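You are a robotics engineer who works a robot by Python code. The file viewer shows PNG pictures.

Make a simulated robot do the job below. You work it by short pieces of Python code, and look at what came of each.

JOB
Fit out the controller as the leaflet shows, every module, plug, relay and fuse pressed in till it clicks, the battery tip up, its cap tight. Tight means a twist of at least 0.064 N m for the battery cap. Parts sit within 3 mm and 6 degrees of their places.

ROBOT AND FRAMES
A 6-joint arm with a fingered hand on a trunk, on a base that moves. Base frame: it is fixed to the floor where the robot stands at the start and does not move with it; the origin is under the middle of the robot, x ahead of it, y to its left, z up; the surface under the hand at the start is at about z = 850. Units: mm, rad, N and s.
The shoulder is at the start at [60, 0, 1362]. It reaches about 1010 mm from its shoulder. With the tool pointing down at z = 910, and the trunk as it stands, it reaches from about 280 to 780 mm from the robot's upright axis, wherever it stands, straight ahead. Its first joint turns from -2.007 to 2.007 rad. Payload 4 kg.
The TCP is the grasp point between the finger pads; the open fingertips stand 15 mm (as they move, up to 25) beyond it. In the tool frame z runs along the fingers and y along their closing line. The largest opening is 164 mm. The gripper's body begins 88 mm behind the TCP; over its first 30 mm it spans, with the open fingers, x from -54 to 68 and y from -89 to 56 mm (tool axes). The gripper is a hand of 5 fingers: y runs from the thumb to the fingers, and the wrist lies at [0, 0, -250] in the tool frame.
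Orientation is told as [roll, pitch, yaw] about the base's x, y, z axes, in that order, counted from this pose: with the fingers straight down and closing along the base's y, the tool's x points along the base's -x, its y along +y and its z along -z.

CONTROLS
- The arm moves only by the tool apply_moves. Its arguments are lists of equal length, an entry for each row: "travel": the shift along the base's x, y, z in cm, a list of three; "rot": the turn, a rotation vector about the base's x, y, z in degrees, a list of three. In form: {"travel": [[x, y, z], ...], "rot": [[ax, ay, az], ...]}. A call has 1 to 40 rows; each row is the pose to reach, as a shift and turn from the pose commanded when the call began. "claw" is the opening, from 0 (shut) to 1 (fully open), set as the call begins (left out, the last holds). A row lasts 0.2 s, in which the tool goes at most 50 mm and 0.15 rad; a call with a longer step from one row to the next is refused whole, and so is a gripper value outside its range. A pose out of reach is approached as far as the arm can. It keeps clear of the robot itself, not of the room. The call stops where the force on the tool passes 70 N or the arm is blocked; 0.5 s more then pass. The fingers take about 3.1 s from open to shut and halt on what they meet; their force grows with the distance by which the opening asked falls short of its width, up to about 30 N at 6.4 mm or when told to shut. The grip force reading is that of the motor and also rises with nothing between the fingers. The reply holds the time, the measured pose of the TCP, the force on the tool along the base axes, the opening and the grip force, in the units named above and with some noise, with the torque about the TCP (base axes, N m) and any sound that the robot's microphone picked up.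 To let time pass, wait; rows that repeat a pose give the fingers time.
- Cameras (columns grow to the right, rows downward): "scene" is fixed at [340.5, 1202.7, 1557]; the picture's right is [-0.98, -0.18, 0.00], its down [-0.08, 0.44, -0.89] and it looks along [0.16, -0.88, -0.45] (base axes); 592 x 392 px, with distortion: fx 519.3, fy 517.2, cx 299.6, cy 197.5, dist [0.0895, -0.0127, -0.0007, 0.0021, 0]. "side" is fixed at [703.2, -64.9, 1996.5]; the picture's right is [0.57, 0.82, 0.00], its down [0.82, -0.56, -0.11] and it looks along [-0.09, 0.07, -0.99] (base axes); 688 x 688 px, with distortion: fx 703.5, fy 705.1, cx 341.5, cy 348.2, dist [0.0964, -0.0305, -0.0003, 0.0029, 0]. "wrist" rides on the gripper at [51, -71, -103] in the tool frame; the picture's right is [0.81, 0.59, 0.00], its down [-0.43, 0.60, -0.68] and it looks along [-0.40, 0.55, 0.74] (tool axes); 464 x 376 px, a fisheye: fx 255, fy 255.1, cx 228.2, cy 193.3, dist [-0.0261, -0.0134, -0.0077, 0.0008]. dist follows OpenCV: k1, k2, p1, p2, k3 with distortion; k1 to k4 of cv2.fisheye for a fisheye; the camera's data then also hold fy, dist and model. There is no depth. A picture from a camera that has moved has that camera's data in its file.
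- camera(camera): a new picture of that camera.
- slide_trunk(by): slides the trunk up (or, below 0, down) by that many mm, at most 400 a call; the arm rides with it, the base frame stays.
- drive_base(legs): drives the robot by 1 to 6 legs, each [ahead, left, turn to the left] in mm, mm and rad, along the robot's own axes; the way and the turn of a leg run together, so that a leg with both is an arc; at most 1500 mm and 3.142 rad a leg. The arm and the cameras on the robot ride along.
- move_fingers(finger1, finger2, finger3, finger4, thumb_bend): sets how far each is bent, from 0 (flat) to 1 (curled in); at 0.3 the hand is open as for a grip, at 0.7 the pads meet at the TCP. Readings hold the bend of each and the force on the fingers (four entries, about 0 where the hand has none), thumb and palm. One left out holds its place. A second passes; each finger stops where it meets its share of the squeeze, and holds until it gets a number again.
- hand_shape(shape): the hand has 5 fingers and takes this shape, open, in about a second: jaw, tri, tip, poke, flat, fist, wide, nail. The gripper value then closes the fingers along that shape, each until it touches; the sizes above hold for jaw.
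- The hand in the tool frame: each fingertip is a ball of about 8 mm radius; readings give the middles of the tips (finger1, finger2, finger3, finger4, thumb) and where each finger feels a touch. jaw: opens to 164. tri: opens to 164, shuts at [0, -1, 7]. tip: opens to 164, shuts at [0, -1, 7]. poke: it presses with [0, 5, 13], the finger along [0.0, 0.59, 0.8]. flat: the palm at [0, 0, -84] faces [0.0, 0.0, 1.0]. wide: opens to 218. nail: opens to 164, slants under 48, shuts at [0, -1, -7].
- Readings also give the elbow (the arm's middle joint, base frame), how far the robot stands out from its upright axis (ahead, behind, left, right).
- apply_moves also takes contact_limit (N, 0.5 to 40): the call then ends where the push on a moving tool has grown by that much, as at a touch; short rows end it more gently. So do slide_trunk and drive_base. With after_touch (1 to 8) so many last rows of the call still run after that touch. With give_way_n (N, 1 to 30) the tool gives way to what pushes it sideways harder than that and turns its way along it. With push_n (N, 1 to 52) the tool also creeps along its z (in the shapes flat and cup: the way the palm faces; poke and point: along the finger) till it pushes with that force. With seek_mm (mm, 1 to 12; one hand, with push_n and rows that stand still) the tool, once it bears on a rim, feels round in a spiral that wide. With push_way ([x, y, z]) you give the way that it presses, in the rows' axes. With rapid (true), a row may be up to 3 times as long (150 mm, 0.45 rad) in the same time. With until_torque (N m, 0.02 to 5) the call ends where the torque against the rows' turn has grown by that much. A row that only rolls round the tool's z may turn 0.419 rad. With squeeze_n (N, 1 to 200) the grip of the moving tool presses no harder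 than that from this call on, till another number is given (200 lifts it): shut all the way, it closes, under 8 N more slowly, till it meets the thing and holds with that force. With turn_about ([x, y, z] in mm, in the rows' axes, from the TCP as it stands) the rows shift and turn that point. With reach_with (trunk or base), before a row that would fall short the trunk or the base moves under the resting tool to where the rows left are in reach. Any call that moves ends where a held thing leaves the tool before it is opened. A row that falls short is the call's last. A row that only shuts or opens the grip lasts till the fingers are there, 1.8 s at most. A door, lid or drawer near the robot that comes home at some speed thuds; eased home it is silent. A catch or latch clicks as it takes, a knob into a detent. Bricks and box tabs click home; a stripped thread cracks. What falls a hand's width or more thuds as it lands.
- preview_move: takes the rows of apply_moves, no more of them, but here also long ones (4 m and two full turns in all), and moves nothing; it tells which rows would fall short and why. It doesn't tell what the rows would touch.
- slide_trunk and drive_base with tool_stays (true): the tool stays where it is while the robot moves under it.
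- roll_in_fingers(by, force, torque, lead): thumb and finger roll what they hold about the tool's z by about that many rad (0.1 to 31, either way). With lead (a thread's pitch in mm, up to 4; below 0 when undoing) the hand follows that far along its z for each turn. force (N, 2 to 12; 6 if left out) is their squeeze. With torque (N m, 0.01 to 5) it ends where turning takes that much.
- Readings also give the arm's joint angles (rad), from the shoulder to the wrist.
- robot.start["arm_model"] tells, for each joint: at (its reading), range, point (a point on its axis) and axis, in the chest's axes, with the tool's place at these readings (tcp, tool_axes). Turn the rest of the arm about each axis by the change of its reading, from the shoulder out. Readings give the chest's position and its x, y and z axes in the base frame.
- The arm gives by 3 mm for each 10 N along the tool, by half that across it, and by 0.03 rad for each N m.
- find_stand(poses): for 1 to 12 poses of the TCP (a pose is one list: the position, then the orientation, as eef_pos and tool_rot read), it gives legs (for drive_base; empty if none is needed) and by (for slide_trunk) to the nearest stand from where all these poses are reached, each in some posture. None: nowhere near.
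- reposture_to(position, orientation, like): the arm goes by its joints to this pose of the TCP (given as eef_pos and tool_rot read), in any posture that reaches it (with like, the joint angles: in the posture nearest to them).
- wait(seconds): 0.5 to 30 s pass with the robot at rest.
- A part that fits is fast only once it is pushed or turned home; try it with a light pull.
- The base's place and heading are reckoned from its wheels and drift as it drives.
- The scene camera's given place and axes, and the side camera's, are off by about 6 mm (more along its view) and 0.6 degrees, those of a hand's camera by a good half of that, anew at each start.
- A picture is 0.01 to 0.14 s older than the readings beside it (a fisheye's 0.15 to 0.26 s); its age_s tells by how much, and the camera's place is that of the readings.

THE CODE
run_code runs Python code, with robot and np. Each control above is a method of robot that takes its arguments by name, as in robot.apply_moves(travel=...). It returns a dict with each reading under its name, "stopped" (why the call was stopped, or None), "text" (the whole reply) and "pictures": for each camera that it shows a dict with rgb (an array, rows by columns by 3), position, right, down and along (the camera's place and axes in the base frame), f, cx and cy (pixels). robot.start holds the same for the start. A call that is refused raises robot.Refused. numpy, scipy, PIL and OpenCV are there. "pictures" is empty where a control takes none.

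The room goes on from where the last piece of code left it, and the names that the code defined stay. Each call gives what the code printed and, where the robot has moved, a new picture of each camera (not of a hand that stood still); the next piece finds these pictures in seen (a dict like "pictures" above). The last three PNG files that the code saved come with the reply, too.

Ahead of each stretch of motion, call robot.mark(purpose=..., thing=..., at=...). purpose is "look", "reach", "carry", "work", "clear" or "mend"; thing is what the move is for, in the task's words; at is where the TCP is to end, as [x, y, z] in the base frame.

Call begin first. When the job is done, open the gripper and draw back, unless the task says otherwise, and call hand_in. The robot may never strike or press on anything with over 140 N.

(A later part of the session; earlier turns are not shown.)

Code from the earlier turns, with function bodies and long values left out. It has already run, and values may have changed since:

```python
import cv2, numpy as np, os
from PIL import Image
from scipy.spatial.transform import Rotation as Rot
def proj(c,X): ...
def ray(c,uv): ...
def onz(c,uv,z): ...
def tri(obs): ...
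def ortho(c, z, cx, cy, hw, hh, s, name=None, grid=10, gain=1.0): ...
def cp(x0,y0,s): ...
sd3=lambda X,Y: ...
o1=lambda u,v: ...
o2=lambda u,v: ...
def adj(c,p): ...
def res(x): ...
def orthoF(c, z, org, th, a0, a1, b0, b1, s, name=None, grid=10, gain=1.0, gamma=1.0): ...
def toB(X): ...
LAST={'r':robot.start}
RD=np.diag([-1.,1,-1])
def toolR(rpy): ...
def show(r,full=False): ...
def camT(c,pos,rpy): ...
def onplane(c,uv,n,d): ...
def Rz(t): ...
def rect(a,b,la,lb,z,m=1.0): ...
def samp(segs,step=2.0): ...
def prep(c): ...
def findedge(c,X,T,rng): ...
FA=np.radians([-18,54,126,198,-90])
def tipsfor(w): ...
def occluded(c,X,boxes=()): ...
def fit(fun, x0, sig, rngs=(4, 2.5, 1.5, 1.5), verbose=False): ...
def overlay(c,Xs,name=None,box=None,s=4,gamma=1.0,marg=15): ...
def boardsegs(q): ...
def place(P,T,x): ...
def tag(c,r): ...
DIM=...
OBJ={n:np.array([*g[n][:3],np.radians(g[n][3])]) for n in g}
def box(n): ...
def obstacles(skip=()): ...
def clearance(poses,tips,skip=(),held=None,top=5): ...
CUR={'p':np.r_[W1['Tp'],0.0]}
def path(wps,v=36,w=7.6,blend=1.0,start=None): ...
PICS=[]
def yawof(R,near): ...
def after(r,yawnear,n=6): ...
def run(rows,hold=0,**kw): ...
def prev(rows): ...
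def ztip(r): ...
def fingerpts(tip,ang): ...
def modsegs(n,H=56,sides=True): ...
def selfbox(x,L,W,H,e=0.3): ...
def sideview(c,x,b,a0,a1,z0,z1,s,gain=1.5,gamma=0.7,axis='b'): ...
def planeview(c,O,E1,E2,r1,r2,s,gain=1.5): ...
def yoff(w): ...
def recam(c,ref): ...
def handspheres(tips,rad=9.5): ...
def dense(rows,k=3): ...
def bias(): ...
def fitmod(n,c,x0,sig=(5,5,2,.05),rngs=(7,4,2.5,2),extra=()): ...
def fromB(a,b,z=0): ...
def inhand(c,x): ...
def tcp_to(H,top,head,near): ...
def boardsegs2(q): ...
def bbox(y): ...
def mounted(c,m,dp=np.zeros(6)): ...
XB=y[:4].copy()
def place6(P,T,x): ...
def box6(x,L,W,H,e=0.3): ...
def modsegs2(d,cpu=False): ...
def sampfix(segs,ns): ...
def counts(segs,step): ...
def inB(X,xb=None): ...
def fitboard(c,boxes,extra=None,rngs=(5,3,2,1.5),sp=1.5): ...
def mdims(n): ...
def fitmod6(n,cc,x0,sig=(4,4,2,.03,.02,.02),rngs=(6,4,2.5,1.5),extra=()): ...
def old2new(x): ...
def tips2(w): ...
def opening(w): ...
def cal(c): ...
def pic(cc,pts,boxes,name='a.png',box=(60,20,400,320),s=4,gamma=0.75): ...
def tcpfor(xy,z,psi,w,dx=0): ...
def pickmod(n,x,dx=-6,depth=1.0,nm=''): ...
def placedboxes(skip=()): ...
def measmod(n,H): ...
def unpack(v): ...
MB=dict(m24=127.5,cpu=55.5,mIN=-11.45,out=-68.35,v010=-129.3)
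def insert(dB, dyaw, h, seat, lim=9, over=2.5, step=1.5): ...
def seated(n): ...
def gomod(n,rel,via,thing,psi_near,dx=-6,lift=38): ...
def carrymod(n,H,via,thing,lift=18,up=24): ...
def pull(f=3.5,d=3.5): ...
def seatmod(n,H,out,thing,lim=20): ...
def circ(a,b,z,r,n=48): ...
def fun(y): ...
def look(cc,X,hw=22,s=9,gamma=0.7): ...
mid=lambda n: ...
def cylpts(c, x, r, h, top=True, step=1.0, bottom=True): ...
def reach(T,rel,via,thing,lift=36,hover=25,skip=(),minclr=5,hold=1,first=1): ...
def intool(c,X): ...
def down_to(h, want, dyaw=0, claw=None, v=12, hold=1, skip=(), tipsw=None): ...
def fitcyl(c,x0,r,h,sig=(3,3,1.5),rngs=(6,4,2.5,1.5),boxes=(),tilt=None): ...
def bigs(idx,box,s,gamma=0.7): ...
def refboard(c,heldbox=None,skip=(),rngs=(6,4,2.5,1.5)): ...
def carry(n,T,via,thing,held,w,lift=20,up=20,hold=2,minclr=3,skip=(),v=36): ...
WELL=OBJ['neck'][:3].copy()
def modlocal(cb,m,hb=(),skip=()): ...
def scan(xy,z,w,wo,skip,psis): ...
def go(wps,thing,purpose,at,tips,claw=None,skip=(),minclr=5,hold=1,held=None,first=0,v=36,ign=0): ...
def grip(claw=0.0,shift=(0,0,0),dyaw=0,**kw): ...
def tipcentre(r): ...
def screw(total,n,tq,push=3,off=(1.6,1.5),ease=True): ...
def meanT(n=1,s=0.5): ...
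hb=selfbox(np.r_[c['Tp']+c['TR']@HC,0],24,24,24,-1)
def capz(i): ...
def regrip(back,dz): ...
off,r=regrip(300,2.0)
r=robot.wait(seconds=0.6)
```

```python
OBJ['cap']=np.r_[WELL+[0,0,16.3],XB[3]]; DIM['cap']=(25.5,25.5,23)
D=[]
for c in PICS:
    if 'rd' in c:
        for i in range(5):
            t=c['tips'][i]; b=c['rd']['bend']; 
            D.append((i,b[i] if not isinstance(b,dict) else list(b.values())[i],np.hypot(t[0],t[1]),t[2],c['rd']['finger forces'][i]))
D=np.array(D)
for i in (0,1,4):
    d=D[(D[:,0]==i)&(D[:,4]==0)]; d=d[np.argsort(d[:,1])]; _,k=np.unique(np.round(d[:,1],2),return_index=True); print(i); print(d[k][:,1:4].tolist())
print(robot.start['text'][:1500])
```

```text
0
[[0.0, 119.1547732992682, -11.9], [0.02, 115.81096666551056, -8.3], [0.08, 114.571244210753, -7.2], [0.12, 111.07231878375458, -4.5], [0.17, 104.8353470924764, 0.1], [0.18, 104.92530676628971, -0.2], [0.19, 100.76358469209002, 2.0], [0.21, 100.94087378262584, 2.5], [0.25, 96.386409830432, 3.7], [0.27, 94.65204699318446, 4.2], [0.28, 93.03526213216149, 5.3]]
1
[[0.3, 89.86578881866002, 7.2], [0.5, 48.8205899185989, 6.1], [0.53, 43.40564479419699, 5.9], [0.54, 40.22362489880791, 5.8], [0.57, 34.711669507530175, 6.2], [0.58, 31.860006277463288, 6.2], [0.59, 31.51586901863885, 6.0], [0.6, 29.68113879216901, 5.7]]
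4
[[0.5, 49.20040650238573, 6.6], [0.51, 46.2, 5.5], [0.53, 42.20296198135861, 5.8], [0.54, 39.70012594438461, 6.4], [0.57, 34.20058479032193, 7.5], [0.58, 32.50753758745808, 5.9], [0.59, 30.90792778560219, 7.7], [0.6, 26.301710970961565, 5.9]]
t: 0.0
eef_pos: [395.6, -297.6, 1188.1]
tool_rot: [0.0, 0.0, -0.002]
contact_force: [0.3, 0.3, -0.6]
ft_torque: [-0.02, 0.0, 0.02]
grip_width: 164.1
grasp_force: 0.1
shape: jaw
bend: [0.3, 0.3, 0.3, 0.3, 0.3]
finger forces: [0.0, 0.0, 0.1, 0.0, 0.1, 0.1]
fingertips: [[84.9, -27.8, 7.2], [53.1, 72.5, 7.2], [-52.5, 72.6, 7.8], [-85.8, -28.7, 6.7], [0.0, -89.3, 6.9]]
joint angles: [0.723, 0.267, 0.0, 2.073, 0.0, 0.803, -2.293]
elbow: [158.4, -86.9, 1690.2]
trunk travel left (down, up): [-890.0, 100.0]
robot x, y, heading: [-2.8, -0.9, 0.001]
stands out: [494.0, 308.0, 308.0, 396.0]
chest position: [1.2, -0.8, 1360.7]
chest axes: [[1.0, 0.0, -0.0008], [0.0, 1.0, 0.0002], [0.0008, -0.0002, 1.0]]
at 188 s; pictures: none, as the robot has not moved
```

```python
def tipsr(rs): return [[rr*np.cos(a),rr*np.sin(a),float(np.interp(rr,[8,89.5,96,105,119],[6.5,7,4,0,-11.5]))] for rr,a in zip(rs,FA)]
def bendfor(r): return 0.0 if r>110 else round(0.5+(49-r)/205,3)
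T=np.r_[OBJ['card'][:2],874.1,-179.4]
for rs in ([119,29,29,24,29],[119,19.5,19.5,24,19.5],[119,29,29,20,29]):
    print(rs,clearance([T,T+[0,0,12,0],T+[0,0,25,0],T+[0,0,50,0]],tipsr(rs),skip=['card']))
SLOT=fromB(13.7,43.3,54.6); print(SLOT)
P=np.r_[SLOT+[0,0,17],-195.1]
for rs in ([119,19.5,19.5,24,19.5],[119,26,26,24,26]):
    print(rs,clearance([P,P+[0,0,12,0],P+[0,0,25,0]],tipsr(rs),skip=['card','bat','neck']))
# leaflet crop for the card once more
print([ (i,c.get('rd',{}).get('t')) for i,c in enumerate(PICS)][:12])
import os; print(os.listdir('.'))
```

```text
[119, 29, 29, 24, 29] [('m24', (-2.9, 'f4', 1)), ('board', (5.7, 'f4', 0)), ('table', (8.0, 'f2', 0)), ('cpu', (8.7, 'f4', 1)), ('fblue', (11.9, 'f2', 0))]
[119, 19.5, 19.5, 24, 19.5] [('m24', (-2.9, 'f4', 1)), ('board', (5.7, 'f4', 0)), ('table', (8.0, 'f4', 0)), ('cpu', (8.7, 'f4', 1)), ('fblue', (11.9, 'f2', 0))]
[119, 29, 29, 20, 29] [('m24', (-0.3, 'f4', 1)), ('table', (8.0, 'f2', 0)), ('board', (8.3, 'f4', 0)), ('cpu', (9.6, 'f4', 0)), ('fblue', (11.9, 'f2', 0))]
[632.61 127.73 927.09]
[119, 19.5, 19.5, 24, 19.5] [('cap', (-1.4, 'f2', 0)), ('cpu', (0.9, 'f2', 0)), ('mIN', (15.3, 'f2', 0)), ('m24', (28.5, 'f5', 0)), ('board', (55.5, 'f4', 0))]
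[119, 26, 26, 24, 26] [('cap', (-0.3, 'f2', 1)), ('cpu', (0.9, 'f5', 0)), ('mIN', (11.0, 'f2', 0)), ('m24', (24.2, 'f5', 0)), ('board', (55.5, 'f2', 0))]
[(0, 3.2), (1, 6.6), (2, 8.9), (3, 9.5), (4, 11.4), (5, 12.5), (6, 14.2), (7, 20.4), (8, 23.9), (9, 25.0), (10, 31.1), (11, 32.2)]
['now.json', '.link', '.new', 'a.png', '.mark', 'c.png', '.shown', 'printed.txt', 'pics', 'b.png']
at 188 s; pictures: none, as the robot has not moved
```

```python
_obst0=obstacles
def clearance(poses,tips,skip=(),held=None,top=5,rad=9.5):
    S,N=handspheres(tips,rad)
    if held is not None:
        lo,hi=held; G=np.array([[x,y,z,0] for x in np.linspace(lo[0],hi[0],5) for y in np.linspace(lo[1],hi[1],3) for z in (lo[2],hi[2])]); S=np.vstack([S,G]); N=N+['held']*len(G)
    best={}; O=obstacles(skip)
    for i,p in enumerate(poses):
        C=S[:,:3]@(Rz(np.radians(p[3]))@RD).T+p[:3]
        for n,(cen,R,h) in O.items():
            q=np.abs((C-cen)@R)-h
            if n in('cap','neck','bat'): q=np.c_[np.hypot(*(C-cen)[:,:2].T)-h[0],q[:,2]]
            d=np.linalg.norm(np.clip(q,0,None),axis=1)+np.minimum(q.max(1),0)-S[:,3]; k=np.argmin(d)
            if n not in best or d[k]<best[n][0]: best[n]=(round(float(d[k]),1),N[k],i)
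    return sorted(best.items(),key=lambda kv:kv[1][0])[:top]
print(fingerpts(tipsr([24]*5)[4],FA[4]))
T=np.r_[OBJ['card'][:2],874.1,0.6]
for rs in ([24,29,29,119,29],[24,19.5,19.5,119,19.5],[21,27,27,119,27]):
    print(rs,clearance([T,T+[0,0,6,0],T+[0,0,12,0],T+[0,0,25,0],T+[0,0,50,0]],tipsr(rs),skip=['card']))
P=np.r_[SLOT+[0,0,17],-15.1]
for rs in ([24,19.5,19.5,119,19.5],[24,26,26,119,26]):
    print(rs,clearance([P,P+[0,0,12,0],P+[0,0,25,0]],tipsr(rs),skip=['card','bat','neck']))
c=cal(PICS[60]); Image.fromarray(np.hstack([look(PICS[i],OBJ['card'][:3]-[0,0,10],hw=28,s=8) for i in (58,59,60)])).save('a.png')
print(os.listdir('pics')[:10])
```

```text
[[  0.   -42.   -90.6 ]
 [  0.   -57.43 -38.85]
 [  0.   -39.34 -11.25]
 [  0.   -24.     6.6 ]]
[24, 29, 29, 119, 29] [('cpu', (5.5, 'f1', 0)), ('m24', (5.6, 'f2', 2)), ('table', (8.0, 'f2', 0)), ('board', (9.5, 'f2', 0)), ('fblue', (11.9, 'f3', 3))]
[24, 19.5, 19.5, 119, 19.5] [('cpu', (5.5, 'f1', 0)), ('table', (8.0, 'f1', 0)), ('fblue', (10.5, 'f3', 0)), ('board', (10.7, 'f1', 0)), ('m24', (11.0, 'f2', 2))]
[21, 27, 27, 119, 27] [('m24', (6.6, 'f2', 0)), ('cpu', (7.3, 'f1', 0)), ('table', (8.0, 'f2', 0)), ('board', (10.6, 'f2', 0)), ('fblue', (11.2, 'f3', 0))]
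[24, 19.5, 19.5, 119, 19.5] [('cpu', (0.9, 'f2', 0)), ('cap', (3.6, 'f3', 0)), ('mIN', (11.8, 'f5', 0)), ('m24', (33.4, 'f3', 0)), ('out', (54.4, 'f5', 0))]
[24, 26, 26, 119, 26] [('cpu', (0.9, 'f2', 0)), ('cap', (4.6, 'f3', 0)), ('mIN', (6.9, 'f5', 0)), ('m24', (29.6, 'f3', 0)), ('out', (50.1, 'f5', 0))]
['485_wrist.png', '115_wrist.png', '289_wrist.png', '136_wrist.png', '001_scene.png', '124_side.json', '463_wrist.json', '585_wrist.png', '183_side.png', '154_wrist.png']
at 188 s; pictures: a.png
```

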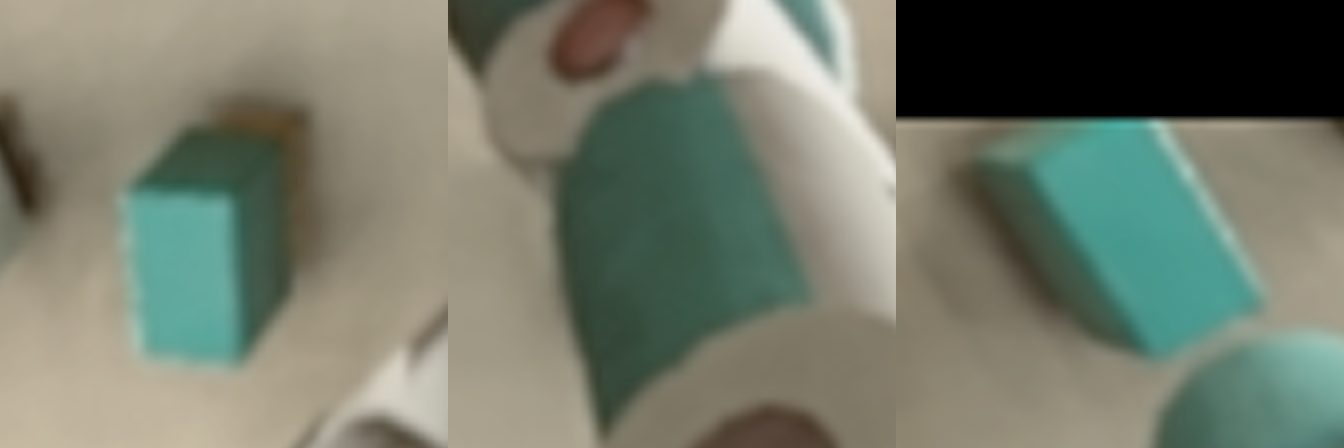

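```python
def vis(c,X):
    u=proj(c,X)[0]; return 25<u[0]<440 and 15<u[1]<300 and not occluded(c,np.array([X]),placedboxes([n for n in OBJ if n not in MB])).any()
for n in ['card','pred','pwhite','pblue','pyel','pgreen','or1','or2','pur1','pur2','fred','fgreen','fblue']:
    L=[(i,int(np.linalg.norm(PICS[i]['position']-OBJ[n][:3]))) for i in range(8,len(PICS)) if vis(cal(PICS[i]),OBJ[n][:3])]
    print(n,sorted(L,key=lambda k:k[1])[:12])
print([(i,c['rd']['robot x, y, heading']) for i,c in enumerate(PICS[:14])])
```

```text
card [(33, 208), (48, 209), (47, 221), (58, 230), (16, 290)]
pred [(26, 177), (25, 197), (35, 302), (36, 302), (34, 311), (29, 340), (30, 340), (28, 348), (54, 395), (56, 395), (55, 396), (49, 429)]
pwhite [(38, 174), (39, 174), (37, 189), (27, 226), (26, 227), (25, 242)]
pblue [(32, 238), (33, 238), (31, 260), (52, 365), (51, 366), (41, 367), (40, 375), (42, 379)]
pyel [(50, 372), (54, 378), (56, 378), (55, 379), (11, 617), (12, 617), (38, 633), (39, 633), (37, 636)]
pgreen [(38, 222), (11, 224), (12, 225), (37, 233), (10, 241)]
or1 [(59, 244), (42, 264), (31, 313)]
or2 [(40, 415), (42, 420), (16, 477), (27, 596), (26, 597)]
pur1 [(58, 358), (48, 359), (57, 359), (47, 365), (12, 548), (11, 549), (38, 557), (39, 557), (37, 560)]
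pur2 [(31, 341), (17, 437), (18, 437), (16, 450), (11, 491), (12, 491), (27, 635), (26, 636), (25, 641)]
fred [(8, 198), (9, 198), (42, 272), (50, 295), (54, 300), (55, 301), (56, 301), (12, 543), (11, 544), (38, 571), (39, 571), (37, 574)]
fgreen [(43, 182), (34, 233), (49, 397)]
fblue [(8, 187), (9, 187), (49, 210), (48, 215), (59, 224), (47, 226), (57, 244), (58, 244), (17, 288), (18, 288), (51, 294), (52, 294)]
[(0, [200.3, 101.6, -0.001]), (1, [200.3, 101.6, -0.001]), (2, [200.3, 101.6, -0.001]), (3, [200.3, 101.6, -0.001]), (4, [200.3, 101.6, -0.001]), (5, [200.3, 101.6, -0.001]), (6, [200.3, 101.6, -0.001]), (7, [200.3, 101.6, -0.001]), (8, [200.3, 101.6, -0.001]), (9, [200.3, 101.6, -0.001]), (10, [200.3, 101.6, -0.001]), (11, [200.3, 101.6, -0.001]), (12, [200.3, 101.6, -0.001]), (13, [200.3, 101.6, -0.001])]
at 188 s; pictures: none, as the robot has not moved
```

```python
row1=np.hstack([look(cal(PICS[i]),OBJ['card'][:3]-[0,0,10],hw=24,s=7) for i in (33,48,47,58)])
row2=np.hstack([look(cal(PICS[i]),OBJ[n][:3]-[0,0,10],hw=42,s=4) for n,i in (('pred',26),('pred',25),('pwhite',38),('pgreen',38))])
row3=np.hstack([look(cal(PICS[i]),OBJ[n][:3]-[0,0,18],hw=42,s=4) for n,i in (('fblue',8),('fgreen',43),('fred',8),('or1',59))])
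Image.fromarray(np.vstack([row1,row2,row3])).save('a.png')
```

```text
at 188 s; pictures: a.png
```

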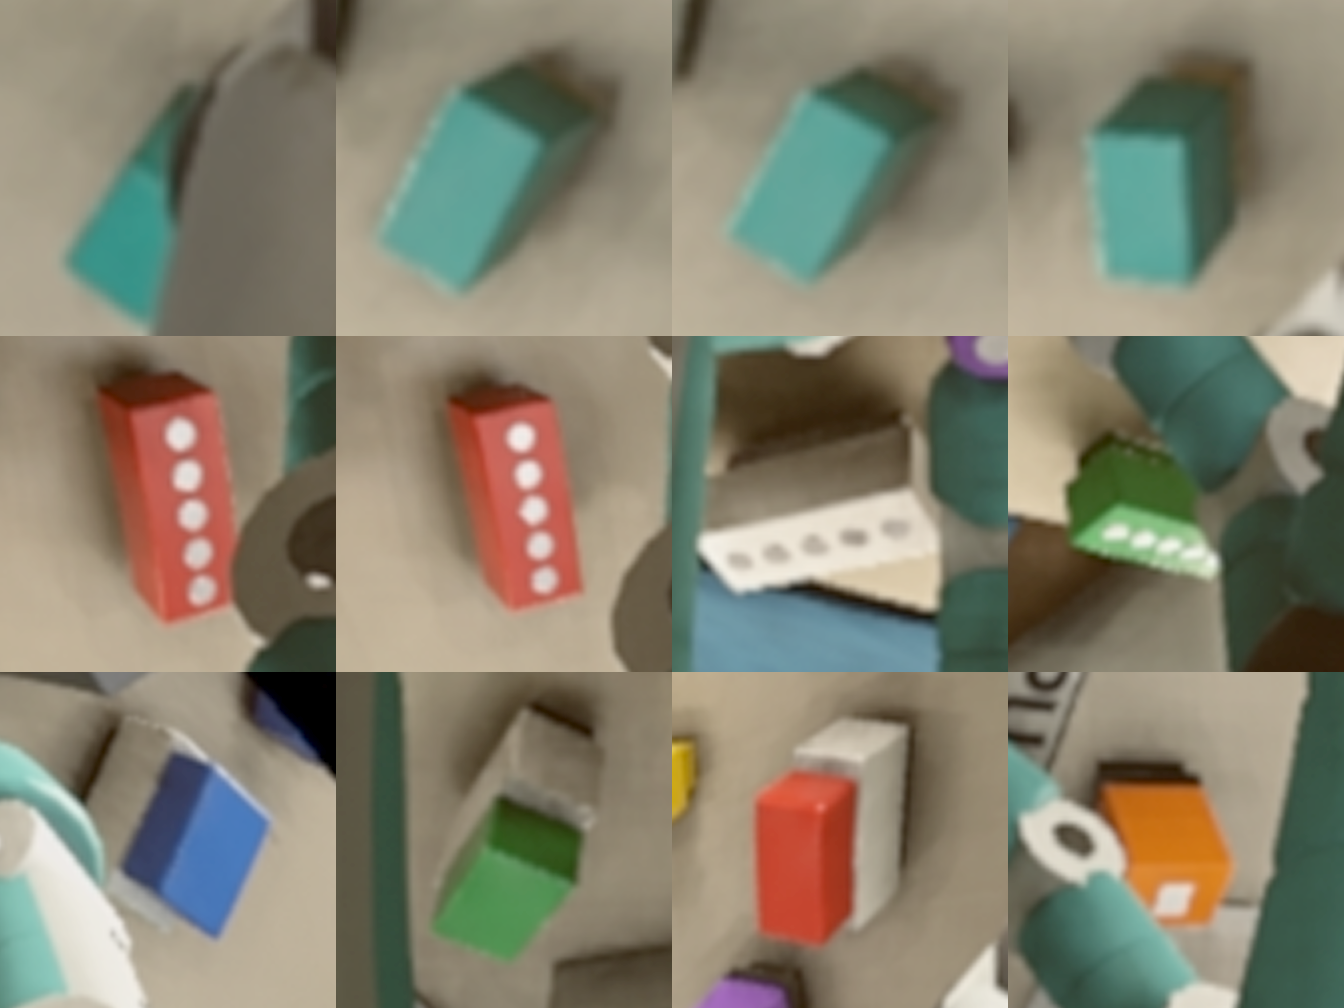

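```python
def bsegs(L,W,z0,z1,bottom=True):
    S=rect(0,0,L,W,z0)
    for sa in(-1,1):
        for sb in(-1,1): S.append(((sa*L/2,sb*W/2,z0-1),(sa*L/2,sb*W/2,z1+1)))
    if bottom: S+=rect(0,0,L,W,z1)
    return S
def stack(B,x,ns=None,step=1.2):
    # B: list of (L,W,ztop,zbot); x: 6-pose of the top centre
    S=sum([bsegs(*b) for b in B],[]); ns=ns or counts(S,step); P,T=sampfix(S,ns); X,T=place6(P,T,x)
    R=Rot.from_rotvec([x[4],x[5],0]).as_matrix()@Rz(x[3])
    bx=[(x[:3]+R[:,2]*(b[2]+b[3])/2,R,np.array([b[0]/2-.15,b[1]/2-.15,(b[2]-b[3])/2-.05])) for b in B]
    return X,T,bx,ns
def fitdims(views,mk,d0,sd,rngs=(5,3,2,1.5,1.5)):
    n=len(views); ns=stack(mk(d0),np.zeros(6))[3]
    def fun(y):
        out=[]
        for k,(c,nm) in enumerate(views):
            X,T,bx,_=stack(mk(y[4*n:]),np.r_[y[4*k:4*k+4],0,0],ns); out.append((c,X,T,bx+placedboxes([nm])))
        return out
    x0=np.concatenate([OBJ[nm] for c,nm in views]+[d0]); y=fit(fun,x0,[3,3,1,.05]*n+list(sd),rngs=rngs)
    for k,(c,nm) in enumerate(views): print(nm,y[4*k:4*k+3],'%.1f'%np.degrees(y[4*k+3]))
    print('dims',y[4*n:],'sd',fit.sd[4*n:],'mad %.2f'%fit.mad)
    ims=[]
    for (c,X,T,bx) in fun(y):
        u=proj(c,X).mean(0); ims.append(overlay(c,[X[~occluded(c,X,bx)]],None,box=(int(max(0,u[0]-40)),int(max(0,u[1]-40)),int(max(0,u[0]-40))+80,int(max(0,u[1]-40))+80),s=5,gamma=.7))
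    return y,np.hstack(ims)
y1,i1=fitdims([(cal(PICS[i]),'card') for i in (48,47,58)],lambda d:[(d[0],d[1],0,-d[2])],[13,21,18],[1.5,1.5,3])
y2,i2=fitdims([(cal(PICS[i]),n) for n,i in (('pred',26),('pred',25),('pwhite',38))],lambda d:[(d[0],d[1],0,-d[2])],[41,16,15.5],[1.5,1.5,3])
y3,i3=fitdims([(cal(PICS[i]),n) for n,i in (('fblue',8),('fgreen',43),('fred',8))],lambda d:[(d[0],d[1],0,-d[2]),(d[3],d[4],-d[2],-d[5])],[29,16,11,36,18,35],[1.5,1.5,3,1.5,1.5,3])
Image.fromarray(np.vstack([i1,i2,i3])).save('a.png')
```

```text
card [777.75 146.41 875.55] -0.1
card [776.56 145.45 875.86] -0.9
card [778.09 147.21 874.07] -0.6
dims [12.9  21.15 25.43] sd [0.09 0.12 0.33] mad 0.14
pred [ 449.6  -101.97  872.39] -7.1
pred [ 449.43 -100.42  873.71] -7.1
pwhite [ 386.57 -324.83  874.57] 28.8
dims [40.58 16.56 14.56] sd [0.19 0.09 0.14] mad 0.09
fblue [826.31 152.28 891.74] 21.1
fgreen [ 618.36 -156.14  891.7 ] 26.0
fred [636.79 324.78 892.18] 17.5
dims [28.5  16.86 12.64 36.41 17.19 30.81] sd [0.18 0.1  0.1  0.2  0.12 0.17] mad 0.15
at 188 s; pictures: a.png
```

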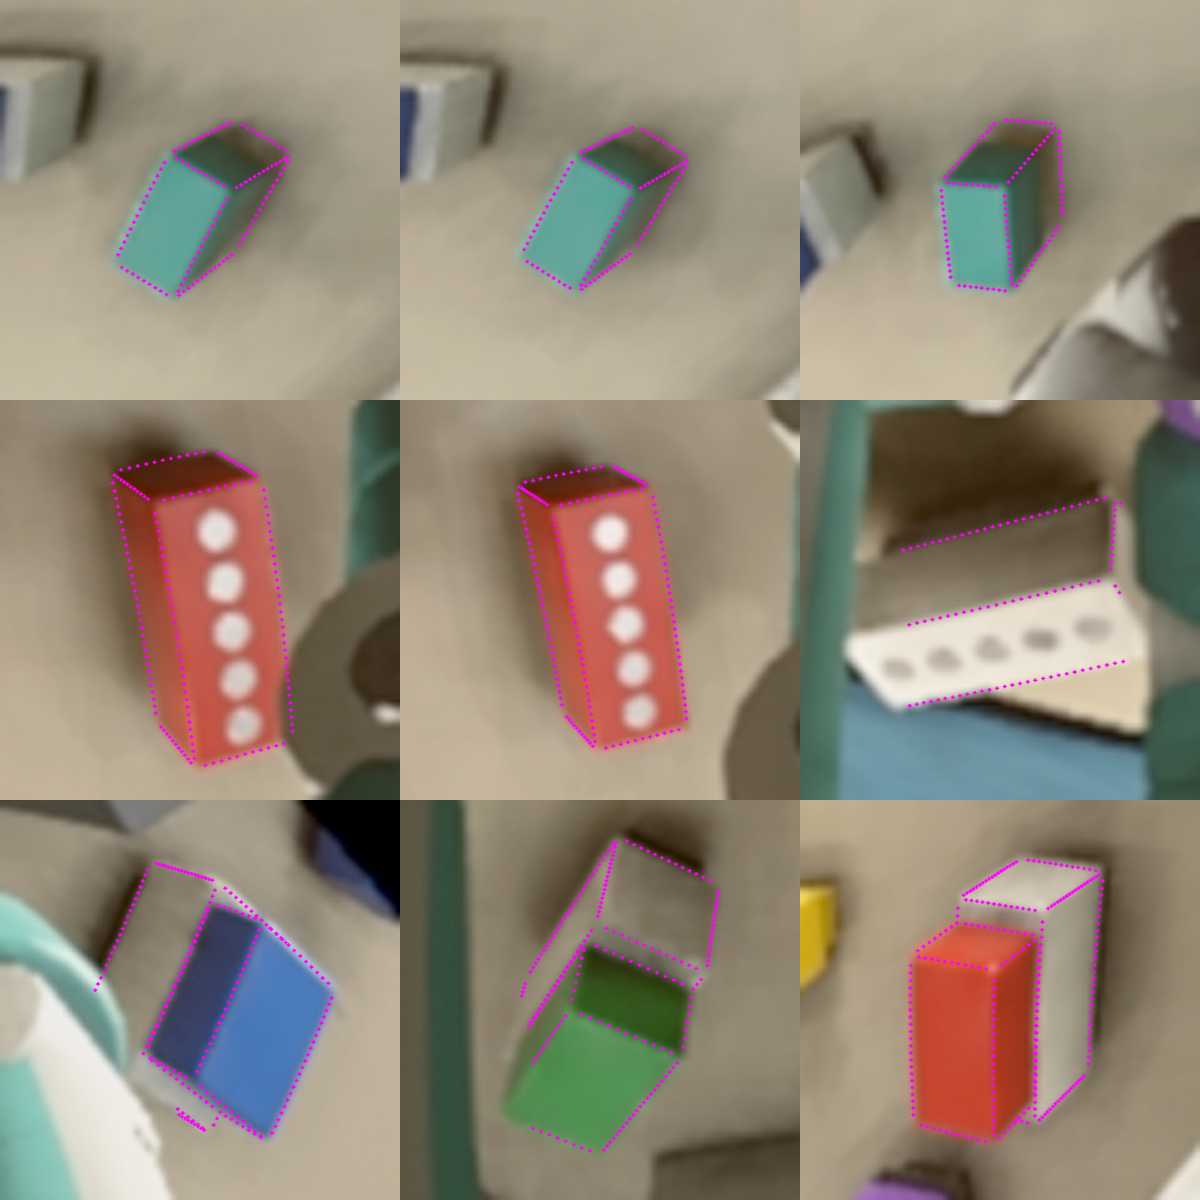

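```python
y1,i1=fitdims([(cal(PICS[i]),'card') for i in (48,47,58,60)],lambda d:[(d[0],d[1],0,-d[2]),(d[3],d[4],-d[2],-d[5])],[13.5,21.5,14,10,18,23],[1.5,1.5,2,.3,.3,3],rngs=(3,2,1.5,1.5))
y2,i2=fitdims([(cal(PICS[i]),n) for n,i in (('pred',26),('pred',25),('pwhite',38),('pgreen',38))],lambda d:[(d[0],d[1],0,-d[2]),(d[3],d[4],-d[2],-d[5])],[40.5,16.5,14.5,35.6,12,23],[1.5,1.5,2,.3,.3,3],rngs=(5,3,2,1.5,1.5))
Image.fromarray(np.vstack([i1,i2])).save('a.png')
```

```text
card [777.63 146.23 875.94] 0.3
card [776.46 145.29 876.28] -0.2
card [777.61 146.67 874.88] -1.0
card [776.48 147.05 874.66] -0.5
dims [12.72 21.21 16.53 11.42 18.31 29.78] sd [0.07 0.1  0.3  0.22 0.24 0.53] mad 0.11
pred [ 449.8  -101.84  872.05] -7.1
pred [ 449.61 -100.3   873.33] -7.1
pwhite [ 386.55 -325.35  874.18] 28.8
pgreen [ 481.24 -361.43  874.68] -20.6
dims [40.67 16.62 14.62 35.66 11.9  17.21] sd [0.17 0.08 0.13 0.29 0.29 0.22] mad 0.09
at 188 s; pictures: a.png
```

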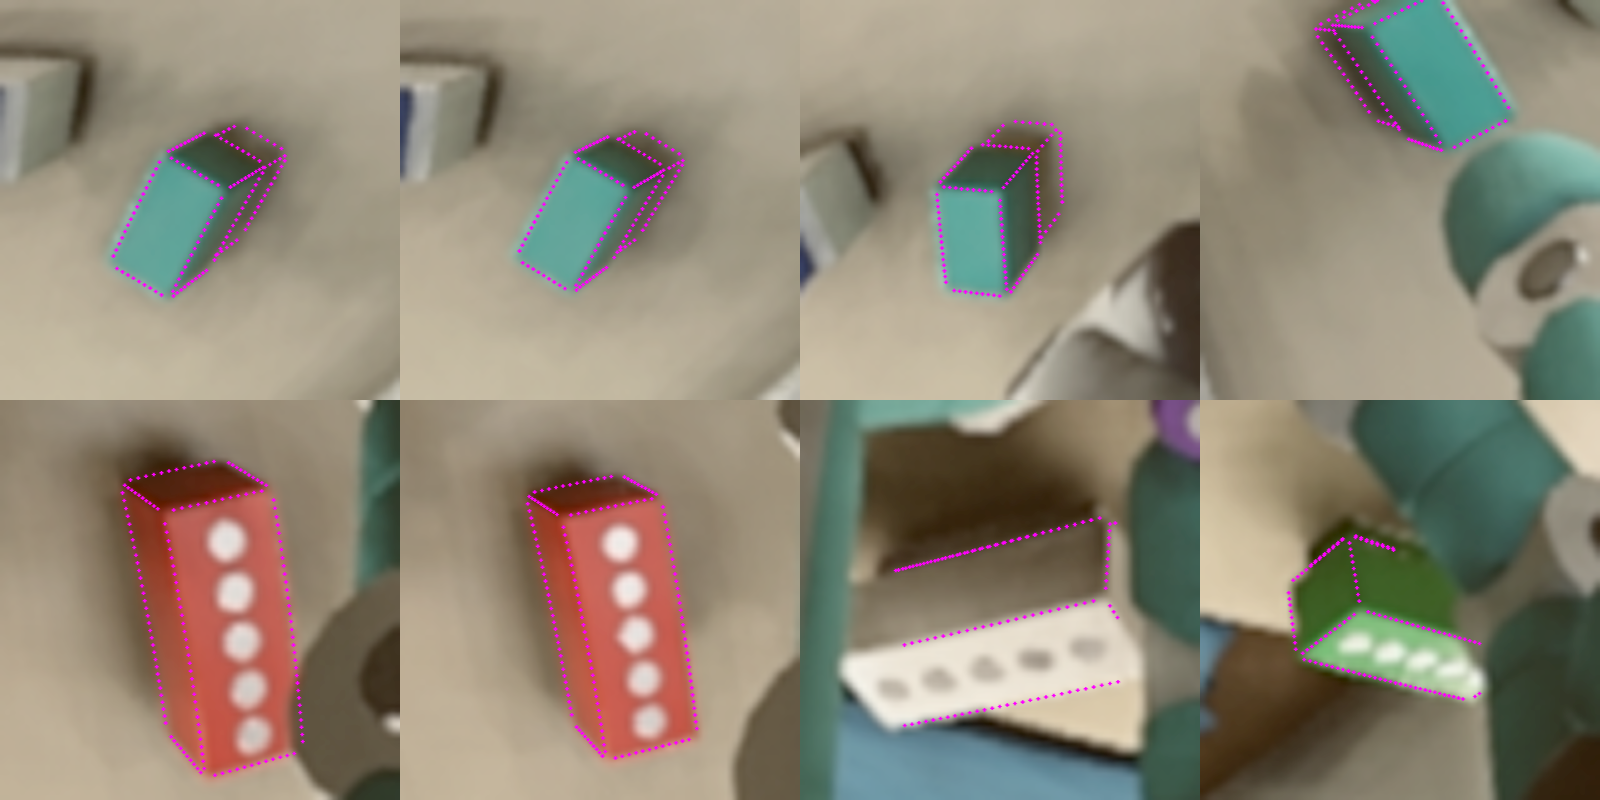

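```python
OBJ['card']=np.r_[777.1,146.3,875.6,np.radians(-0.3)]
PART={'card':[(12.7,21.2,0,-16),(10.2,18,-16,-26)],'plug':[(40.7,16.6,0,-14.6),(35.7,12.2,-14.6,-23)],'fuse':[(28.5,16.8,0,-12.6),(36.4,17.2,-12.6,-31)],'relay':[(28,22,0,-35)]}
p=CUR['p']; T=np.r_[OBJ['card'][:2],874.5,-0.3]; H=T+[0,0,92,0]
rows=np.vstack([p,path([p+[0,0,30,0],[700,130,992,-120],[770,145,985,-25],H])])
print(len(rows),clearance(dense(rows)[9:],tipsfor(42),skip=['bat','neck']))
print(clearance([H],tipsr([22,28,28,119,28])))
prev(rows)
```

```text
28 [('cap', (11.6, 'f3', 0)), ('cpu', (30.9, 'f2', 0)), ('mIN', (33.0, 'f3', 0)), ('m24', (41.7, 'f5', 0)), ('leaflet', (45.5, 'f4', 49))]
[('m24', (43.2, 'f2', 0)), ('cpu', (45.8, 'f1', 0)), ('cap', (60.7, 'f1', 0)), ('fblue', (61.4, 'f3', 0)), ('bat', (70.9, 'f1', 0))]
every row is in reach
fingertips at the last pose, as now bent (base frame): [[688.0, 119.0, 961.0], [766.0, 160.0, 959.0], [786.0, 162.0, 960.0], [867.0, 117.0, 961.0], [777.0, 129.0, 960.0]]
at 188 s; pictures: scene, wrist, side
```

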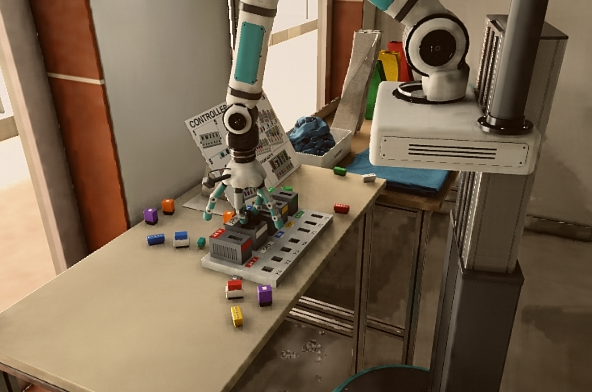

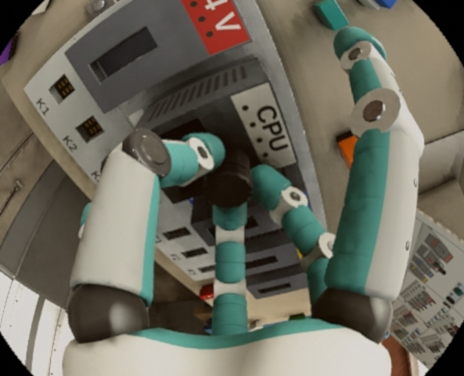

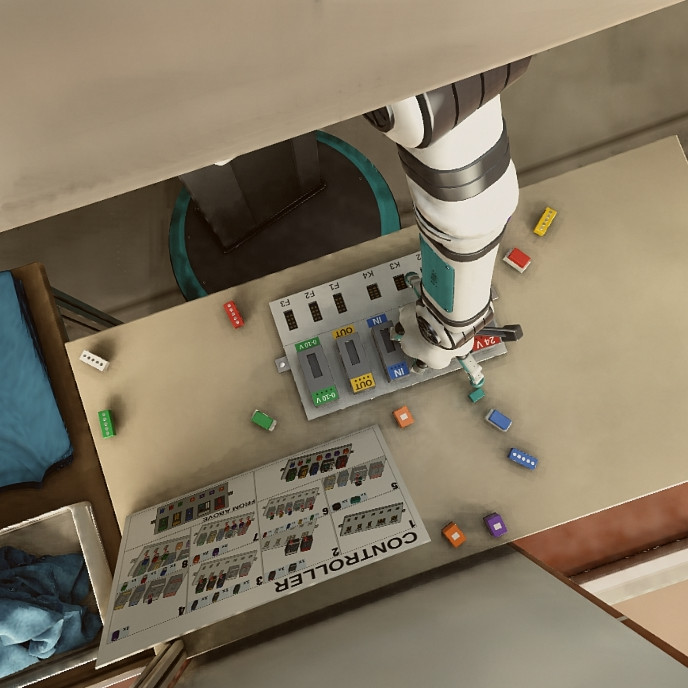

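```python
H=T+[0,0,98,0]
rows=np.vstack([p,path([p+[0,0,32,0],[700,130,994,-120],[770,145,988,-25],H])])
robot.mark(purpose='reach',thing='card',at=[float(v) for v in T[:3]])
r=run(rows,claw=42/164,squeeze_n=25)
def fingers(rs,yaw=None):
    kw={k:bendfor(v) for k,v in zip(['finger1','finger2','finger3','finger4','thumb_bend'],rs) if v is not None}
    r=robot.move_fingers(**kw); after(r,CUR['p'][3]); print('   tips',r['fingertips'],r['bend']); return r
r=fingers([22,None,None,119,None])
```

```text
t 194.7 pos [776.7, 147.3, 972.8] rot [-0.06  0.17 -0.69] F [0.3, -0.3, -0.8] T [0.0, 0.0, 0.0] w 41.5 gf 0.1 ff [0.0, 0.0, 0.0, 0.0, 0.0, 0.0] stopped None
   > joints allow a turn about the tool's z of: [4.363, -1.396]
   cam-derived [776.55 146.56 972.58  -0.54] tilt [0.03 0.17] pic 61
t 195.9 pos [776.4, 147.4, 972.7] rot [-0.06  0.17 -0.8 ] F [-0.9, 0.3, 0.4] T [0.0, -0.03, 0.01] w 63.0 gf 0.1 ff [0.1, 0.0, 0.0, 0.0, 0.0, 0.0] stopped None
   > mean force: [0.1, -0.21, -0.14]
   cam-derived [776.19 146.65 972.57  -0.65] tilt [0.02 0.17] pic 62
   tips [[77.8, -24.5, 11.0], [16.8, 22.4, 7.4], [-16.7, 22.6, 5.9], [-117.9, -38.1, -16.2], [-0.4, -29.3, 6.8]] [0.33, 0.6, 0.6, 0.0, 0.6]
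at 196 s; pictures: scene, wrist, side
```

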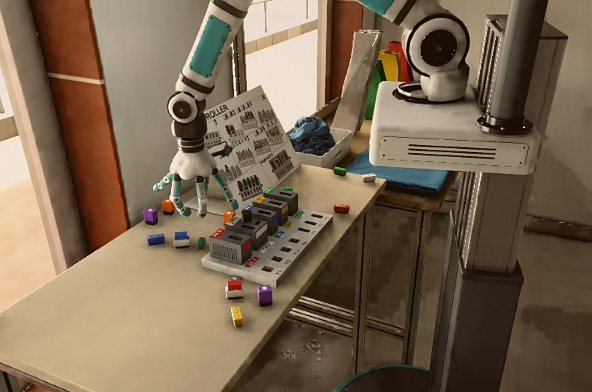

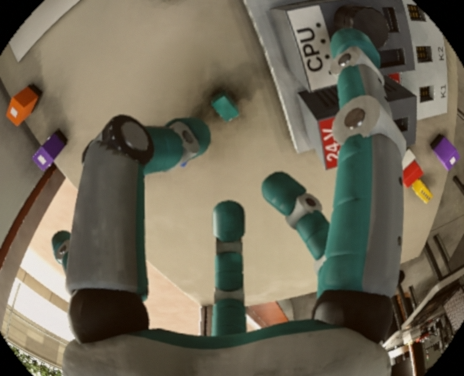

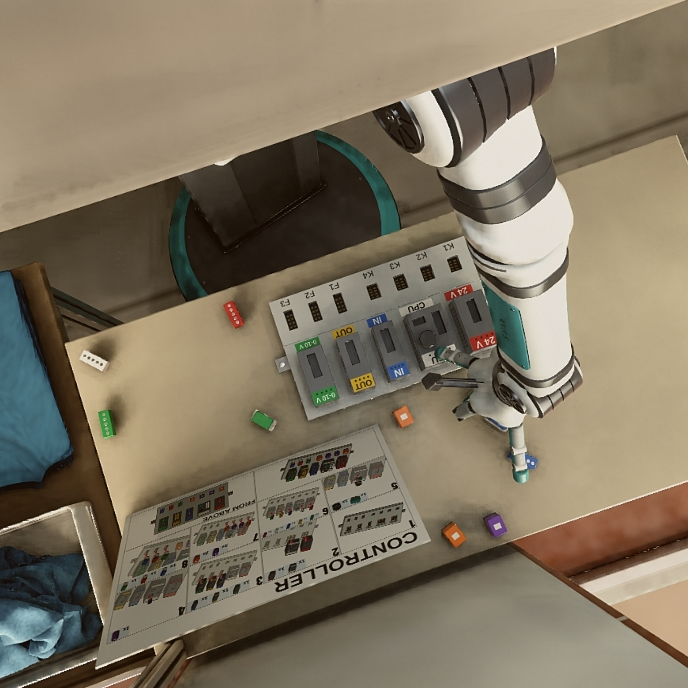

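```python
r=robot.camera(camera='wrist'); print(r['text']); print(r.keys())
print(LAST['r']['text'])
Image.fromarray(np.hstack([PICS[61]['rgb'],PICS[62]['rgb'],r['pictures']['wrist']['rgb']])).save('a.png')
```

```text
taken
dict_keys(['stopped', 'text', 'taken', 'pictures'])
t: 195.9
eef_pos: [776.4, 147.4, 972.7]
tool_rot: [-0.001, 0.003, -0.014]
contact_force: [-0.9, 0.3, 0.4]
mean force: [0.1, -0.21, -0.14]
ft_torque: [0.0, -0.03, 0.01]
grip_width: 63.0
grasp_force: 0.1
shape: fingers
bend: [0.33, 0.6, 0.6, 0.0, 0.6]
finger forces: [0.1, 0.0, 0.0, 0.0, 0.0, 0.0]
fingertips: [[77.8, -24.5, 11.0], [16.8, 22.4, 7.4], [-16.7, 22.6, 5.9], [-117.9, -38.1, -16.2], [-0.4, -29.3, 6.8]]
joint angles: [-0.091, 0.857, 0.0, 1.796, 0.002, 0.489, -1.47]
elbow: [552.5, 124.2, 1560.5]
trunk travel left (down, up): [-890.0, 100.0]
robot x, y, heading: [200.3, 101.6, -0.001]
stands out: [706.0, 340.0, 308.0, 308.0]
chest position: [204.4, 100.3, 1362.6]
chest axes: [[1.0, 0.0, -0.0019], [0.0, 1.0, -0.001], [0.0019, 0.001, 1.0]]
at 196 s; pictures: a.png
```

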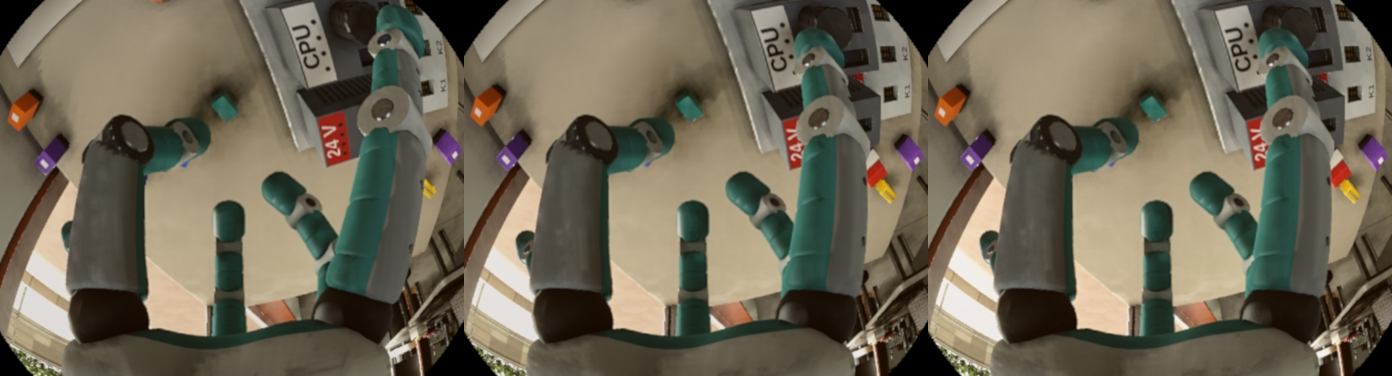

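```python
p=CUR['p']; rows=[p+[0,0,-1.5*k,0] for k in range(1,9)]
r=run(rows); print(r['fingertips'],r['bend'])
```

```text
t 197.8 pos [777.7, 147.0, 959.1] rot [-0.06  0.17 -0.8 ] F [-0.2, 0.9, -0.4] T [0.0, 0.03, -0.01] w 16.1 gf 0.0 ff [0.0, 0.1, 0.1, 0.1, 0.1, 0.0] stopped None
   > joints allow a turn about the tool's z of: [4.363, -1.396]
   cam-derived [776.29 146.55 960.63  -0.76] tilt [-0.04  0.24] pic 63
[[22.6, -6.5, 7.2], [16.8, 22.4, 7.4], [-16.7, 22.6, 5.9], [-117.0, -37.3, -15.9], [-0.4, -29.3, 6.8]] [0.63, 0.6, 0.6, 0.0, 0.6]
at 198 s; pictures: scene, wrist, side
```

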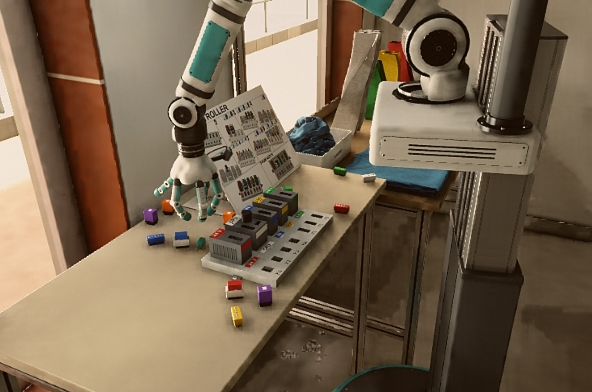

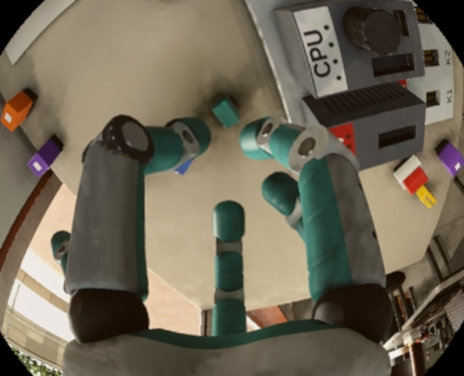

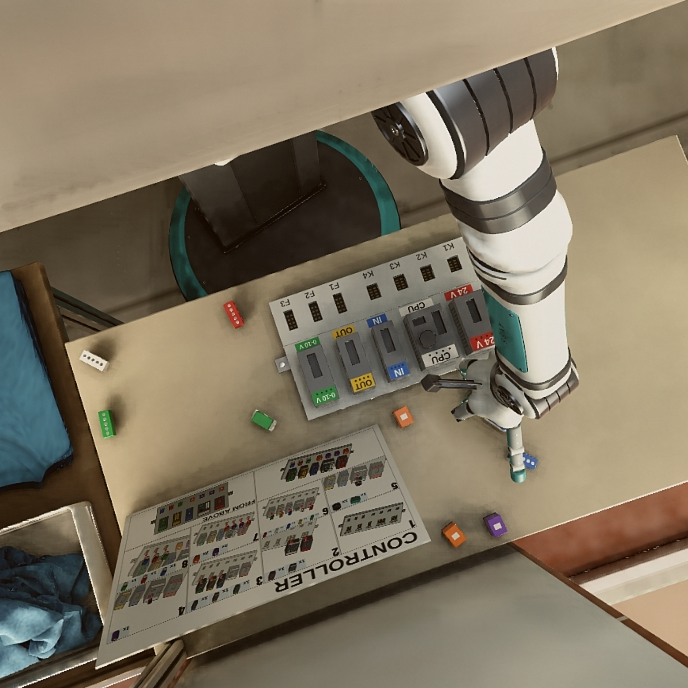

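```python
def kindof(n): return 'card' if n=='card' else 'plug' if n[0]=='p' and not n.startswith('pur') else 'fuse' if n[0]=='f' else 'relay'
def fitpart(c,n,x0,sig=(3,3,1,.06,1e-4,1e-4),rngs=(6,4,2.5,1.5),boxes=None,B=None,quiet=False):
    B=B or PART[kindof(n)]; x0=np.r_[x0,0,0][:6]; ns=stack(B,x0)[3]; ob=placedboxes([n]) if boxes is None else list(boxes)
    def fun(y): X,T,bx,_=stack(B,y,ns); return [(c,X,T,bx+ob)]
    y=fit(fun,x0,sig,rngs=rngs); _,X,T,bx=fun(y)[0]; fitpart.pts=X[~occluded(c,X,bx)]; fitpart.bx=stack(B,y,ns)[2]
    if not quiet: print('  ',n,y[:3],np.degrees(y[3:]),'mad %.2f'%fit.mad,fit.n,'| hand',inhand(c,y),'| board',inB(y))
    return y
def shot(c,pts,hw=55,s=7,gamma=.7):
    u=proj(c,pts[0]).mean(0); x0=int(max(0,min(464-2*hw,u[0]-hw))); y0=int(max(0,min(376-2*hw,u[1]-hw)))
    return overlay(c,pts,None,box=(x0,y0,x0+2*hw,y0+2*hw),s=s,gamma=gamma)
ims=[]
for i in (61,62,63):
    c=cal(PICS[i]); y=fitpart(c,'card',OBJ['card'],B=PART['card'][:1]); ims.append(shot(c,[fitpart.pts],hw=28,s=8))
Image.fromarray(np.hstack(ims)).save('a.png')
cb=refboard(PICS[63]); y=fitpart(cb,'card',OBJ['card'],B=PART['card'][:1])
```

```text
card [778.24 143.77 876.44] [ 1.3  0.  -0. ] mad 0.08 76 | hand [-2.01 -2.82 96.13  1.84] | board [150.12  96.71   3.95]
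   card [777.61 144.16 876.28] [-1.2 -0.  -0. ] mad 0.15 77 | hand [-1.74 -2.51 96.29 -0.54] | board [149.42  96.93   3.79]
   card [776.85 144.32 876.83] [0.43 0.   0.  ] mad 0.16 72 | hand [-0.94 -2.15 83.8   1.19] | board [148.64  96.89   4.34]
   board fit: cam shift [-0.35 -0.6   1.19] [0.21 0.   0.05] n 427 mad 0.16
   card [776.72 144.36 877.07] [0.62 0.   0.  ] mad 0.19 72 | hand [-1.17 -1.83 84.74  1.32] | board [148.5   96.89   4.58]
at 198 s; pictures: a.png
```

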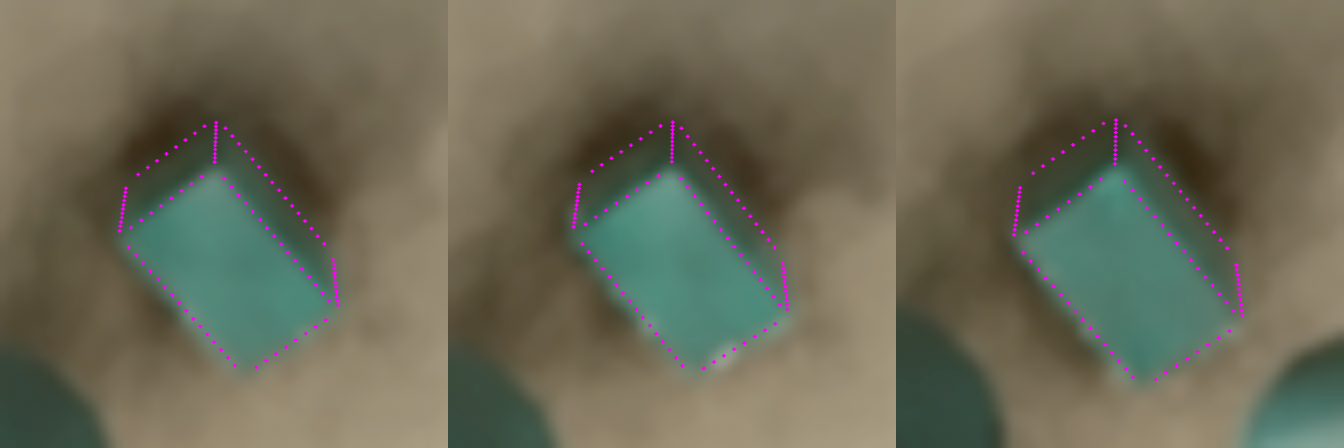

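```python
hbx=selfbox(np.r_[WELL+[0,0,45],0],26,26,50,-1)
CBs=[refboard(PICS[i],hbx if i<60 else None,skip=['cap'] if i<60 else []) for i in (47,48,58,60,61,63)]
for c in CBs: print(c['position'], end=' '); fitpart(c,'card',np.r_[777,145.3,875,0],sig=(3,3,.01,.06,1e-4,1e-4),B=PART['card'][:1])
def mk(y): return [(y[4],y[5],0,-y[6])]
ns=stack(PART['card'][:1],np.zeros(6))[3]
def fun(y):
    X,T,bx,_=stack(mk(y),np.r_[y[:4],0,0],ns); return [(c,X,T,bx) for c in CBs]
y=fit(fun,[777,145.3,875,0,12.7,21.2,16],[3,3,3,.05,1,1,2]); print(y,np.degrees(y[3]),fit.mad)
```

```text
board fit: cam shift [ 0.08 -0.13 -0.23] [-0.19  0.01 -0.04] n 726 mad 0.21
   board fit: cam shift [-0.88 -1.   -0.59] [-0.08  0.02 -0.06] n 633 mad 0.23
   board fit: cam shift [-0.8  -1.24  0.01] [-0.04  0.01  0.03] n 573 mad 0.17
   board fit: cam shift [-0.35 -0.71  0.47] [ 0.01 -0.18 -0.34] n 781 mad 0.15
   board fit: cam shift [-1.89  1.47  1.46] [-0.04 -0.05 -1.25] n 350 mad 0.31
   board fit: cam shift [-0.35 -0.6   1.19] [0.21 0.   0.05] n 427 mad 0.16
[ 723.04   54.44 1069.37]    card [776.82 145.2  875.  ] [-0.04  0.    0.  ] mad 0.13 96 | hand [ -50.62 -101.78   90.77  -75.82] | board [148.38  97.72   2.51]
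[ 723.09   53.36 1055.27]    card [776.84 145.14 875.  ] [ 0.32 -0.    0.  ] mad 0.08 94 | hand [ -51.58 -101.69   76.64  -75.46] | board [148.42  97.68   2.51]
[ 681.13   33.07 1052.55]    card [776.66 145.27 875.  ] [-1. -0. -0.] mad 0.06 93 | hand [-96.24 -64.89  74.03 -47.88] | board [148.2   97.76   2.51]
[ 719.05  188.84 1048.72]    card [776.67 145.56 875.  ] [-0.88 -0.    0.  ] mad 0.08 72 | hand [ 110.85  -32.96   70.73 -177.75] | board [148.14  98.03   2.51]
[ 721.41   77.49 1077.44]    card [777.04 146.02 875.  ] [ 0.38  0.   -0.  ] mad 0.10 76 | hand [-2.65 -1.92 99.03  2.17] | board [148.38  98.58   2.51]
[ 724.27   74.09 1065.11]    card [777.06 145.05 875.  ] [-0.24  0.    0.  ] mad 0.15 74 | hand [-1.51 -1.14 86.81  0.47] | board [148.65  97.65   2.51]
[776.97 145.47 874.61  -0.01  12.88  21.36  16.57] -0.5492372722240189 0.11661818545376111
at 198 s; pictures: none, as the robot has not moved
```

```python
OBJ['card']=np.r_[777,145.4,874.5,np.radians(-0.4)]; DIM['card']=(12.7,21.2,24.4)
PART['card']=[(12.8,21.3,0,-16.4),(10.2,18,-16.4,-24.4)]; PART['plug']=[(40.7,16.6,0,-14.6),(35.7,12.2,-14.6,-22.6)]
p=CUR['p']; d=CUR['c']['TR']@np.array([-1.4,-1.2+1.0,86.3-1.5]); rows=path([p+np.r_[d[:2],d[2]*0.4,0.3],p+np.r_[d,0.3]],v=20)
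print(rows[-1],clearance(dense(rows),CUR['c']['tips'],skip=['card']))
r=run(rows,hold=1)
c=cal(CUR['c']); y=fitpart(c,'card',OBJ['card'],sig=(3,3,2,.06,1e-4,1e-4)); Image.fromarray(shot(c,[fitpart.pts],hw=60,s=7)).save('a.png')
```

```text
[778.14 146.02 875.7    0.  ] [('cpu', (7.2, 'f1', 13)), ('m24', (8.3, 'f2', 13)), ('table', (8.8, 'f2', 17)), ('fblue', (10.6, 'f3', 11)), ('board', (11.9, 'f2', 17))]
t 199.5 pos [777.8, 145.9, 874.1] rot [ 0.06 -0.11 -0.23] F [0.8, 0.6, 1.1] T [-0.04, 0.0, 0.0] w 16.0 gf 0.0 ff [0.1, 0.1, 0.1, 0.0, 0.1, 0.0] stopped None
   > joints allow a turn about the tool's z of: [4.363, -1.396]
   cam-derived [775.91 145.67 876.51  -0.16] tilt [ 0.12 -0.18] pic 64
   card [775.55 142.87 880.36] [-1.57 -0.   -0.  ] mad 0.25 94 | hand [ 0.35 -2.79 -3.86 -1.41] | board [147.76  95.15   7.87]
at 199 s; pictures: scene, wrist, side, a.png
```

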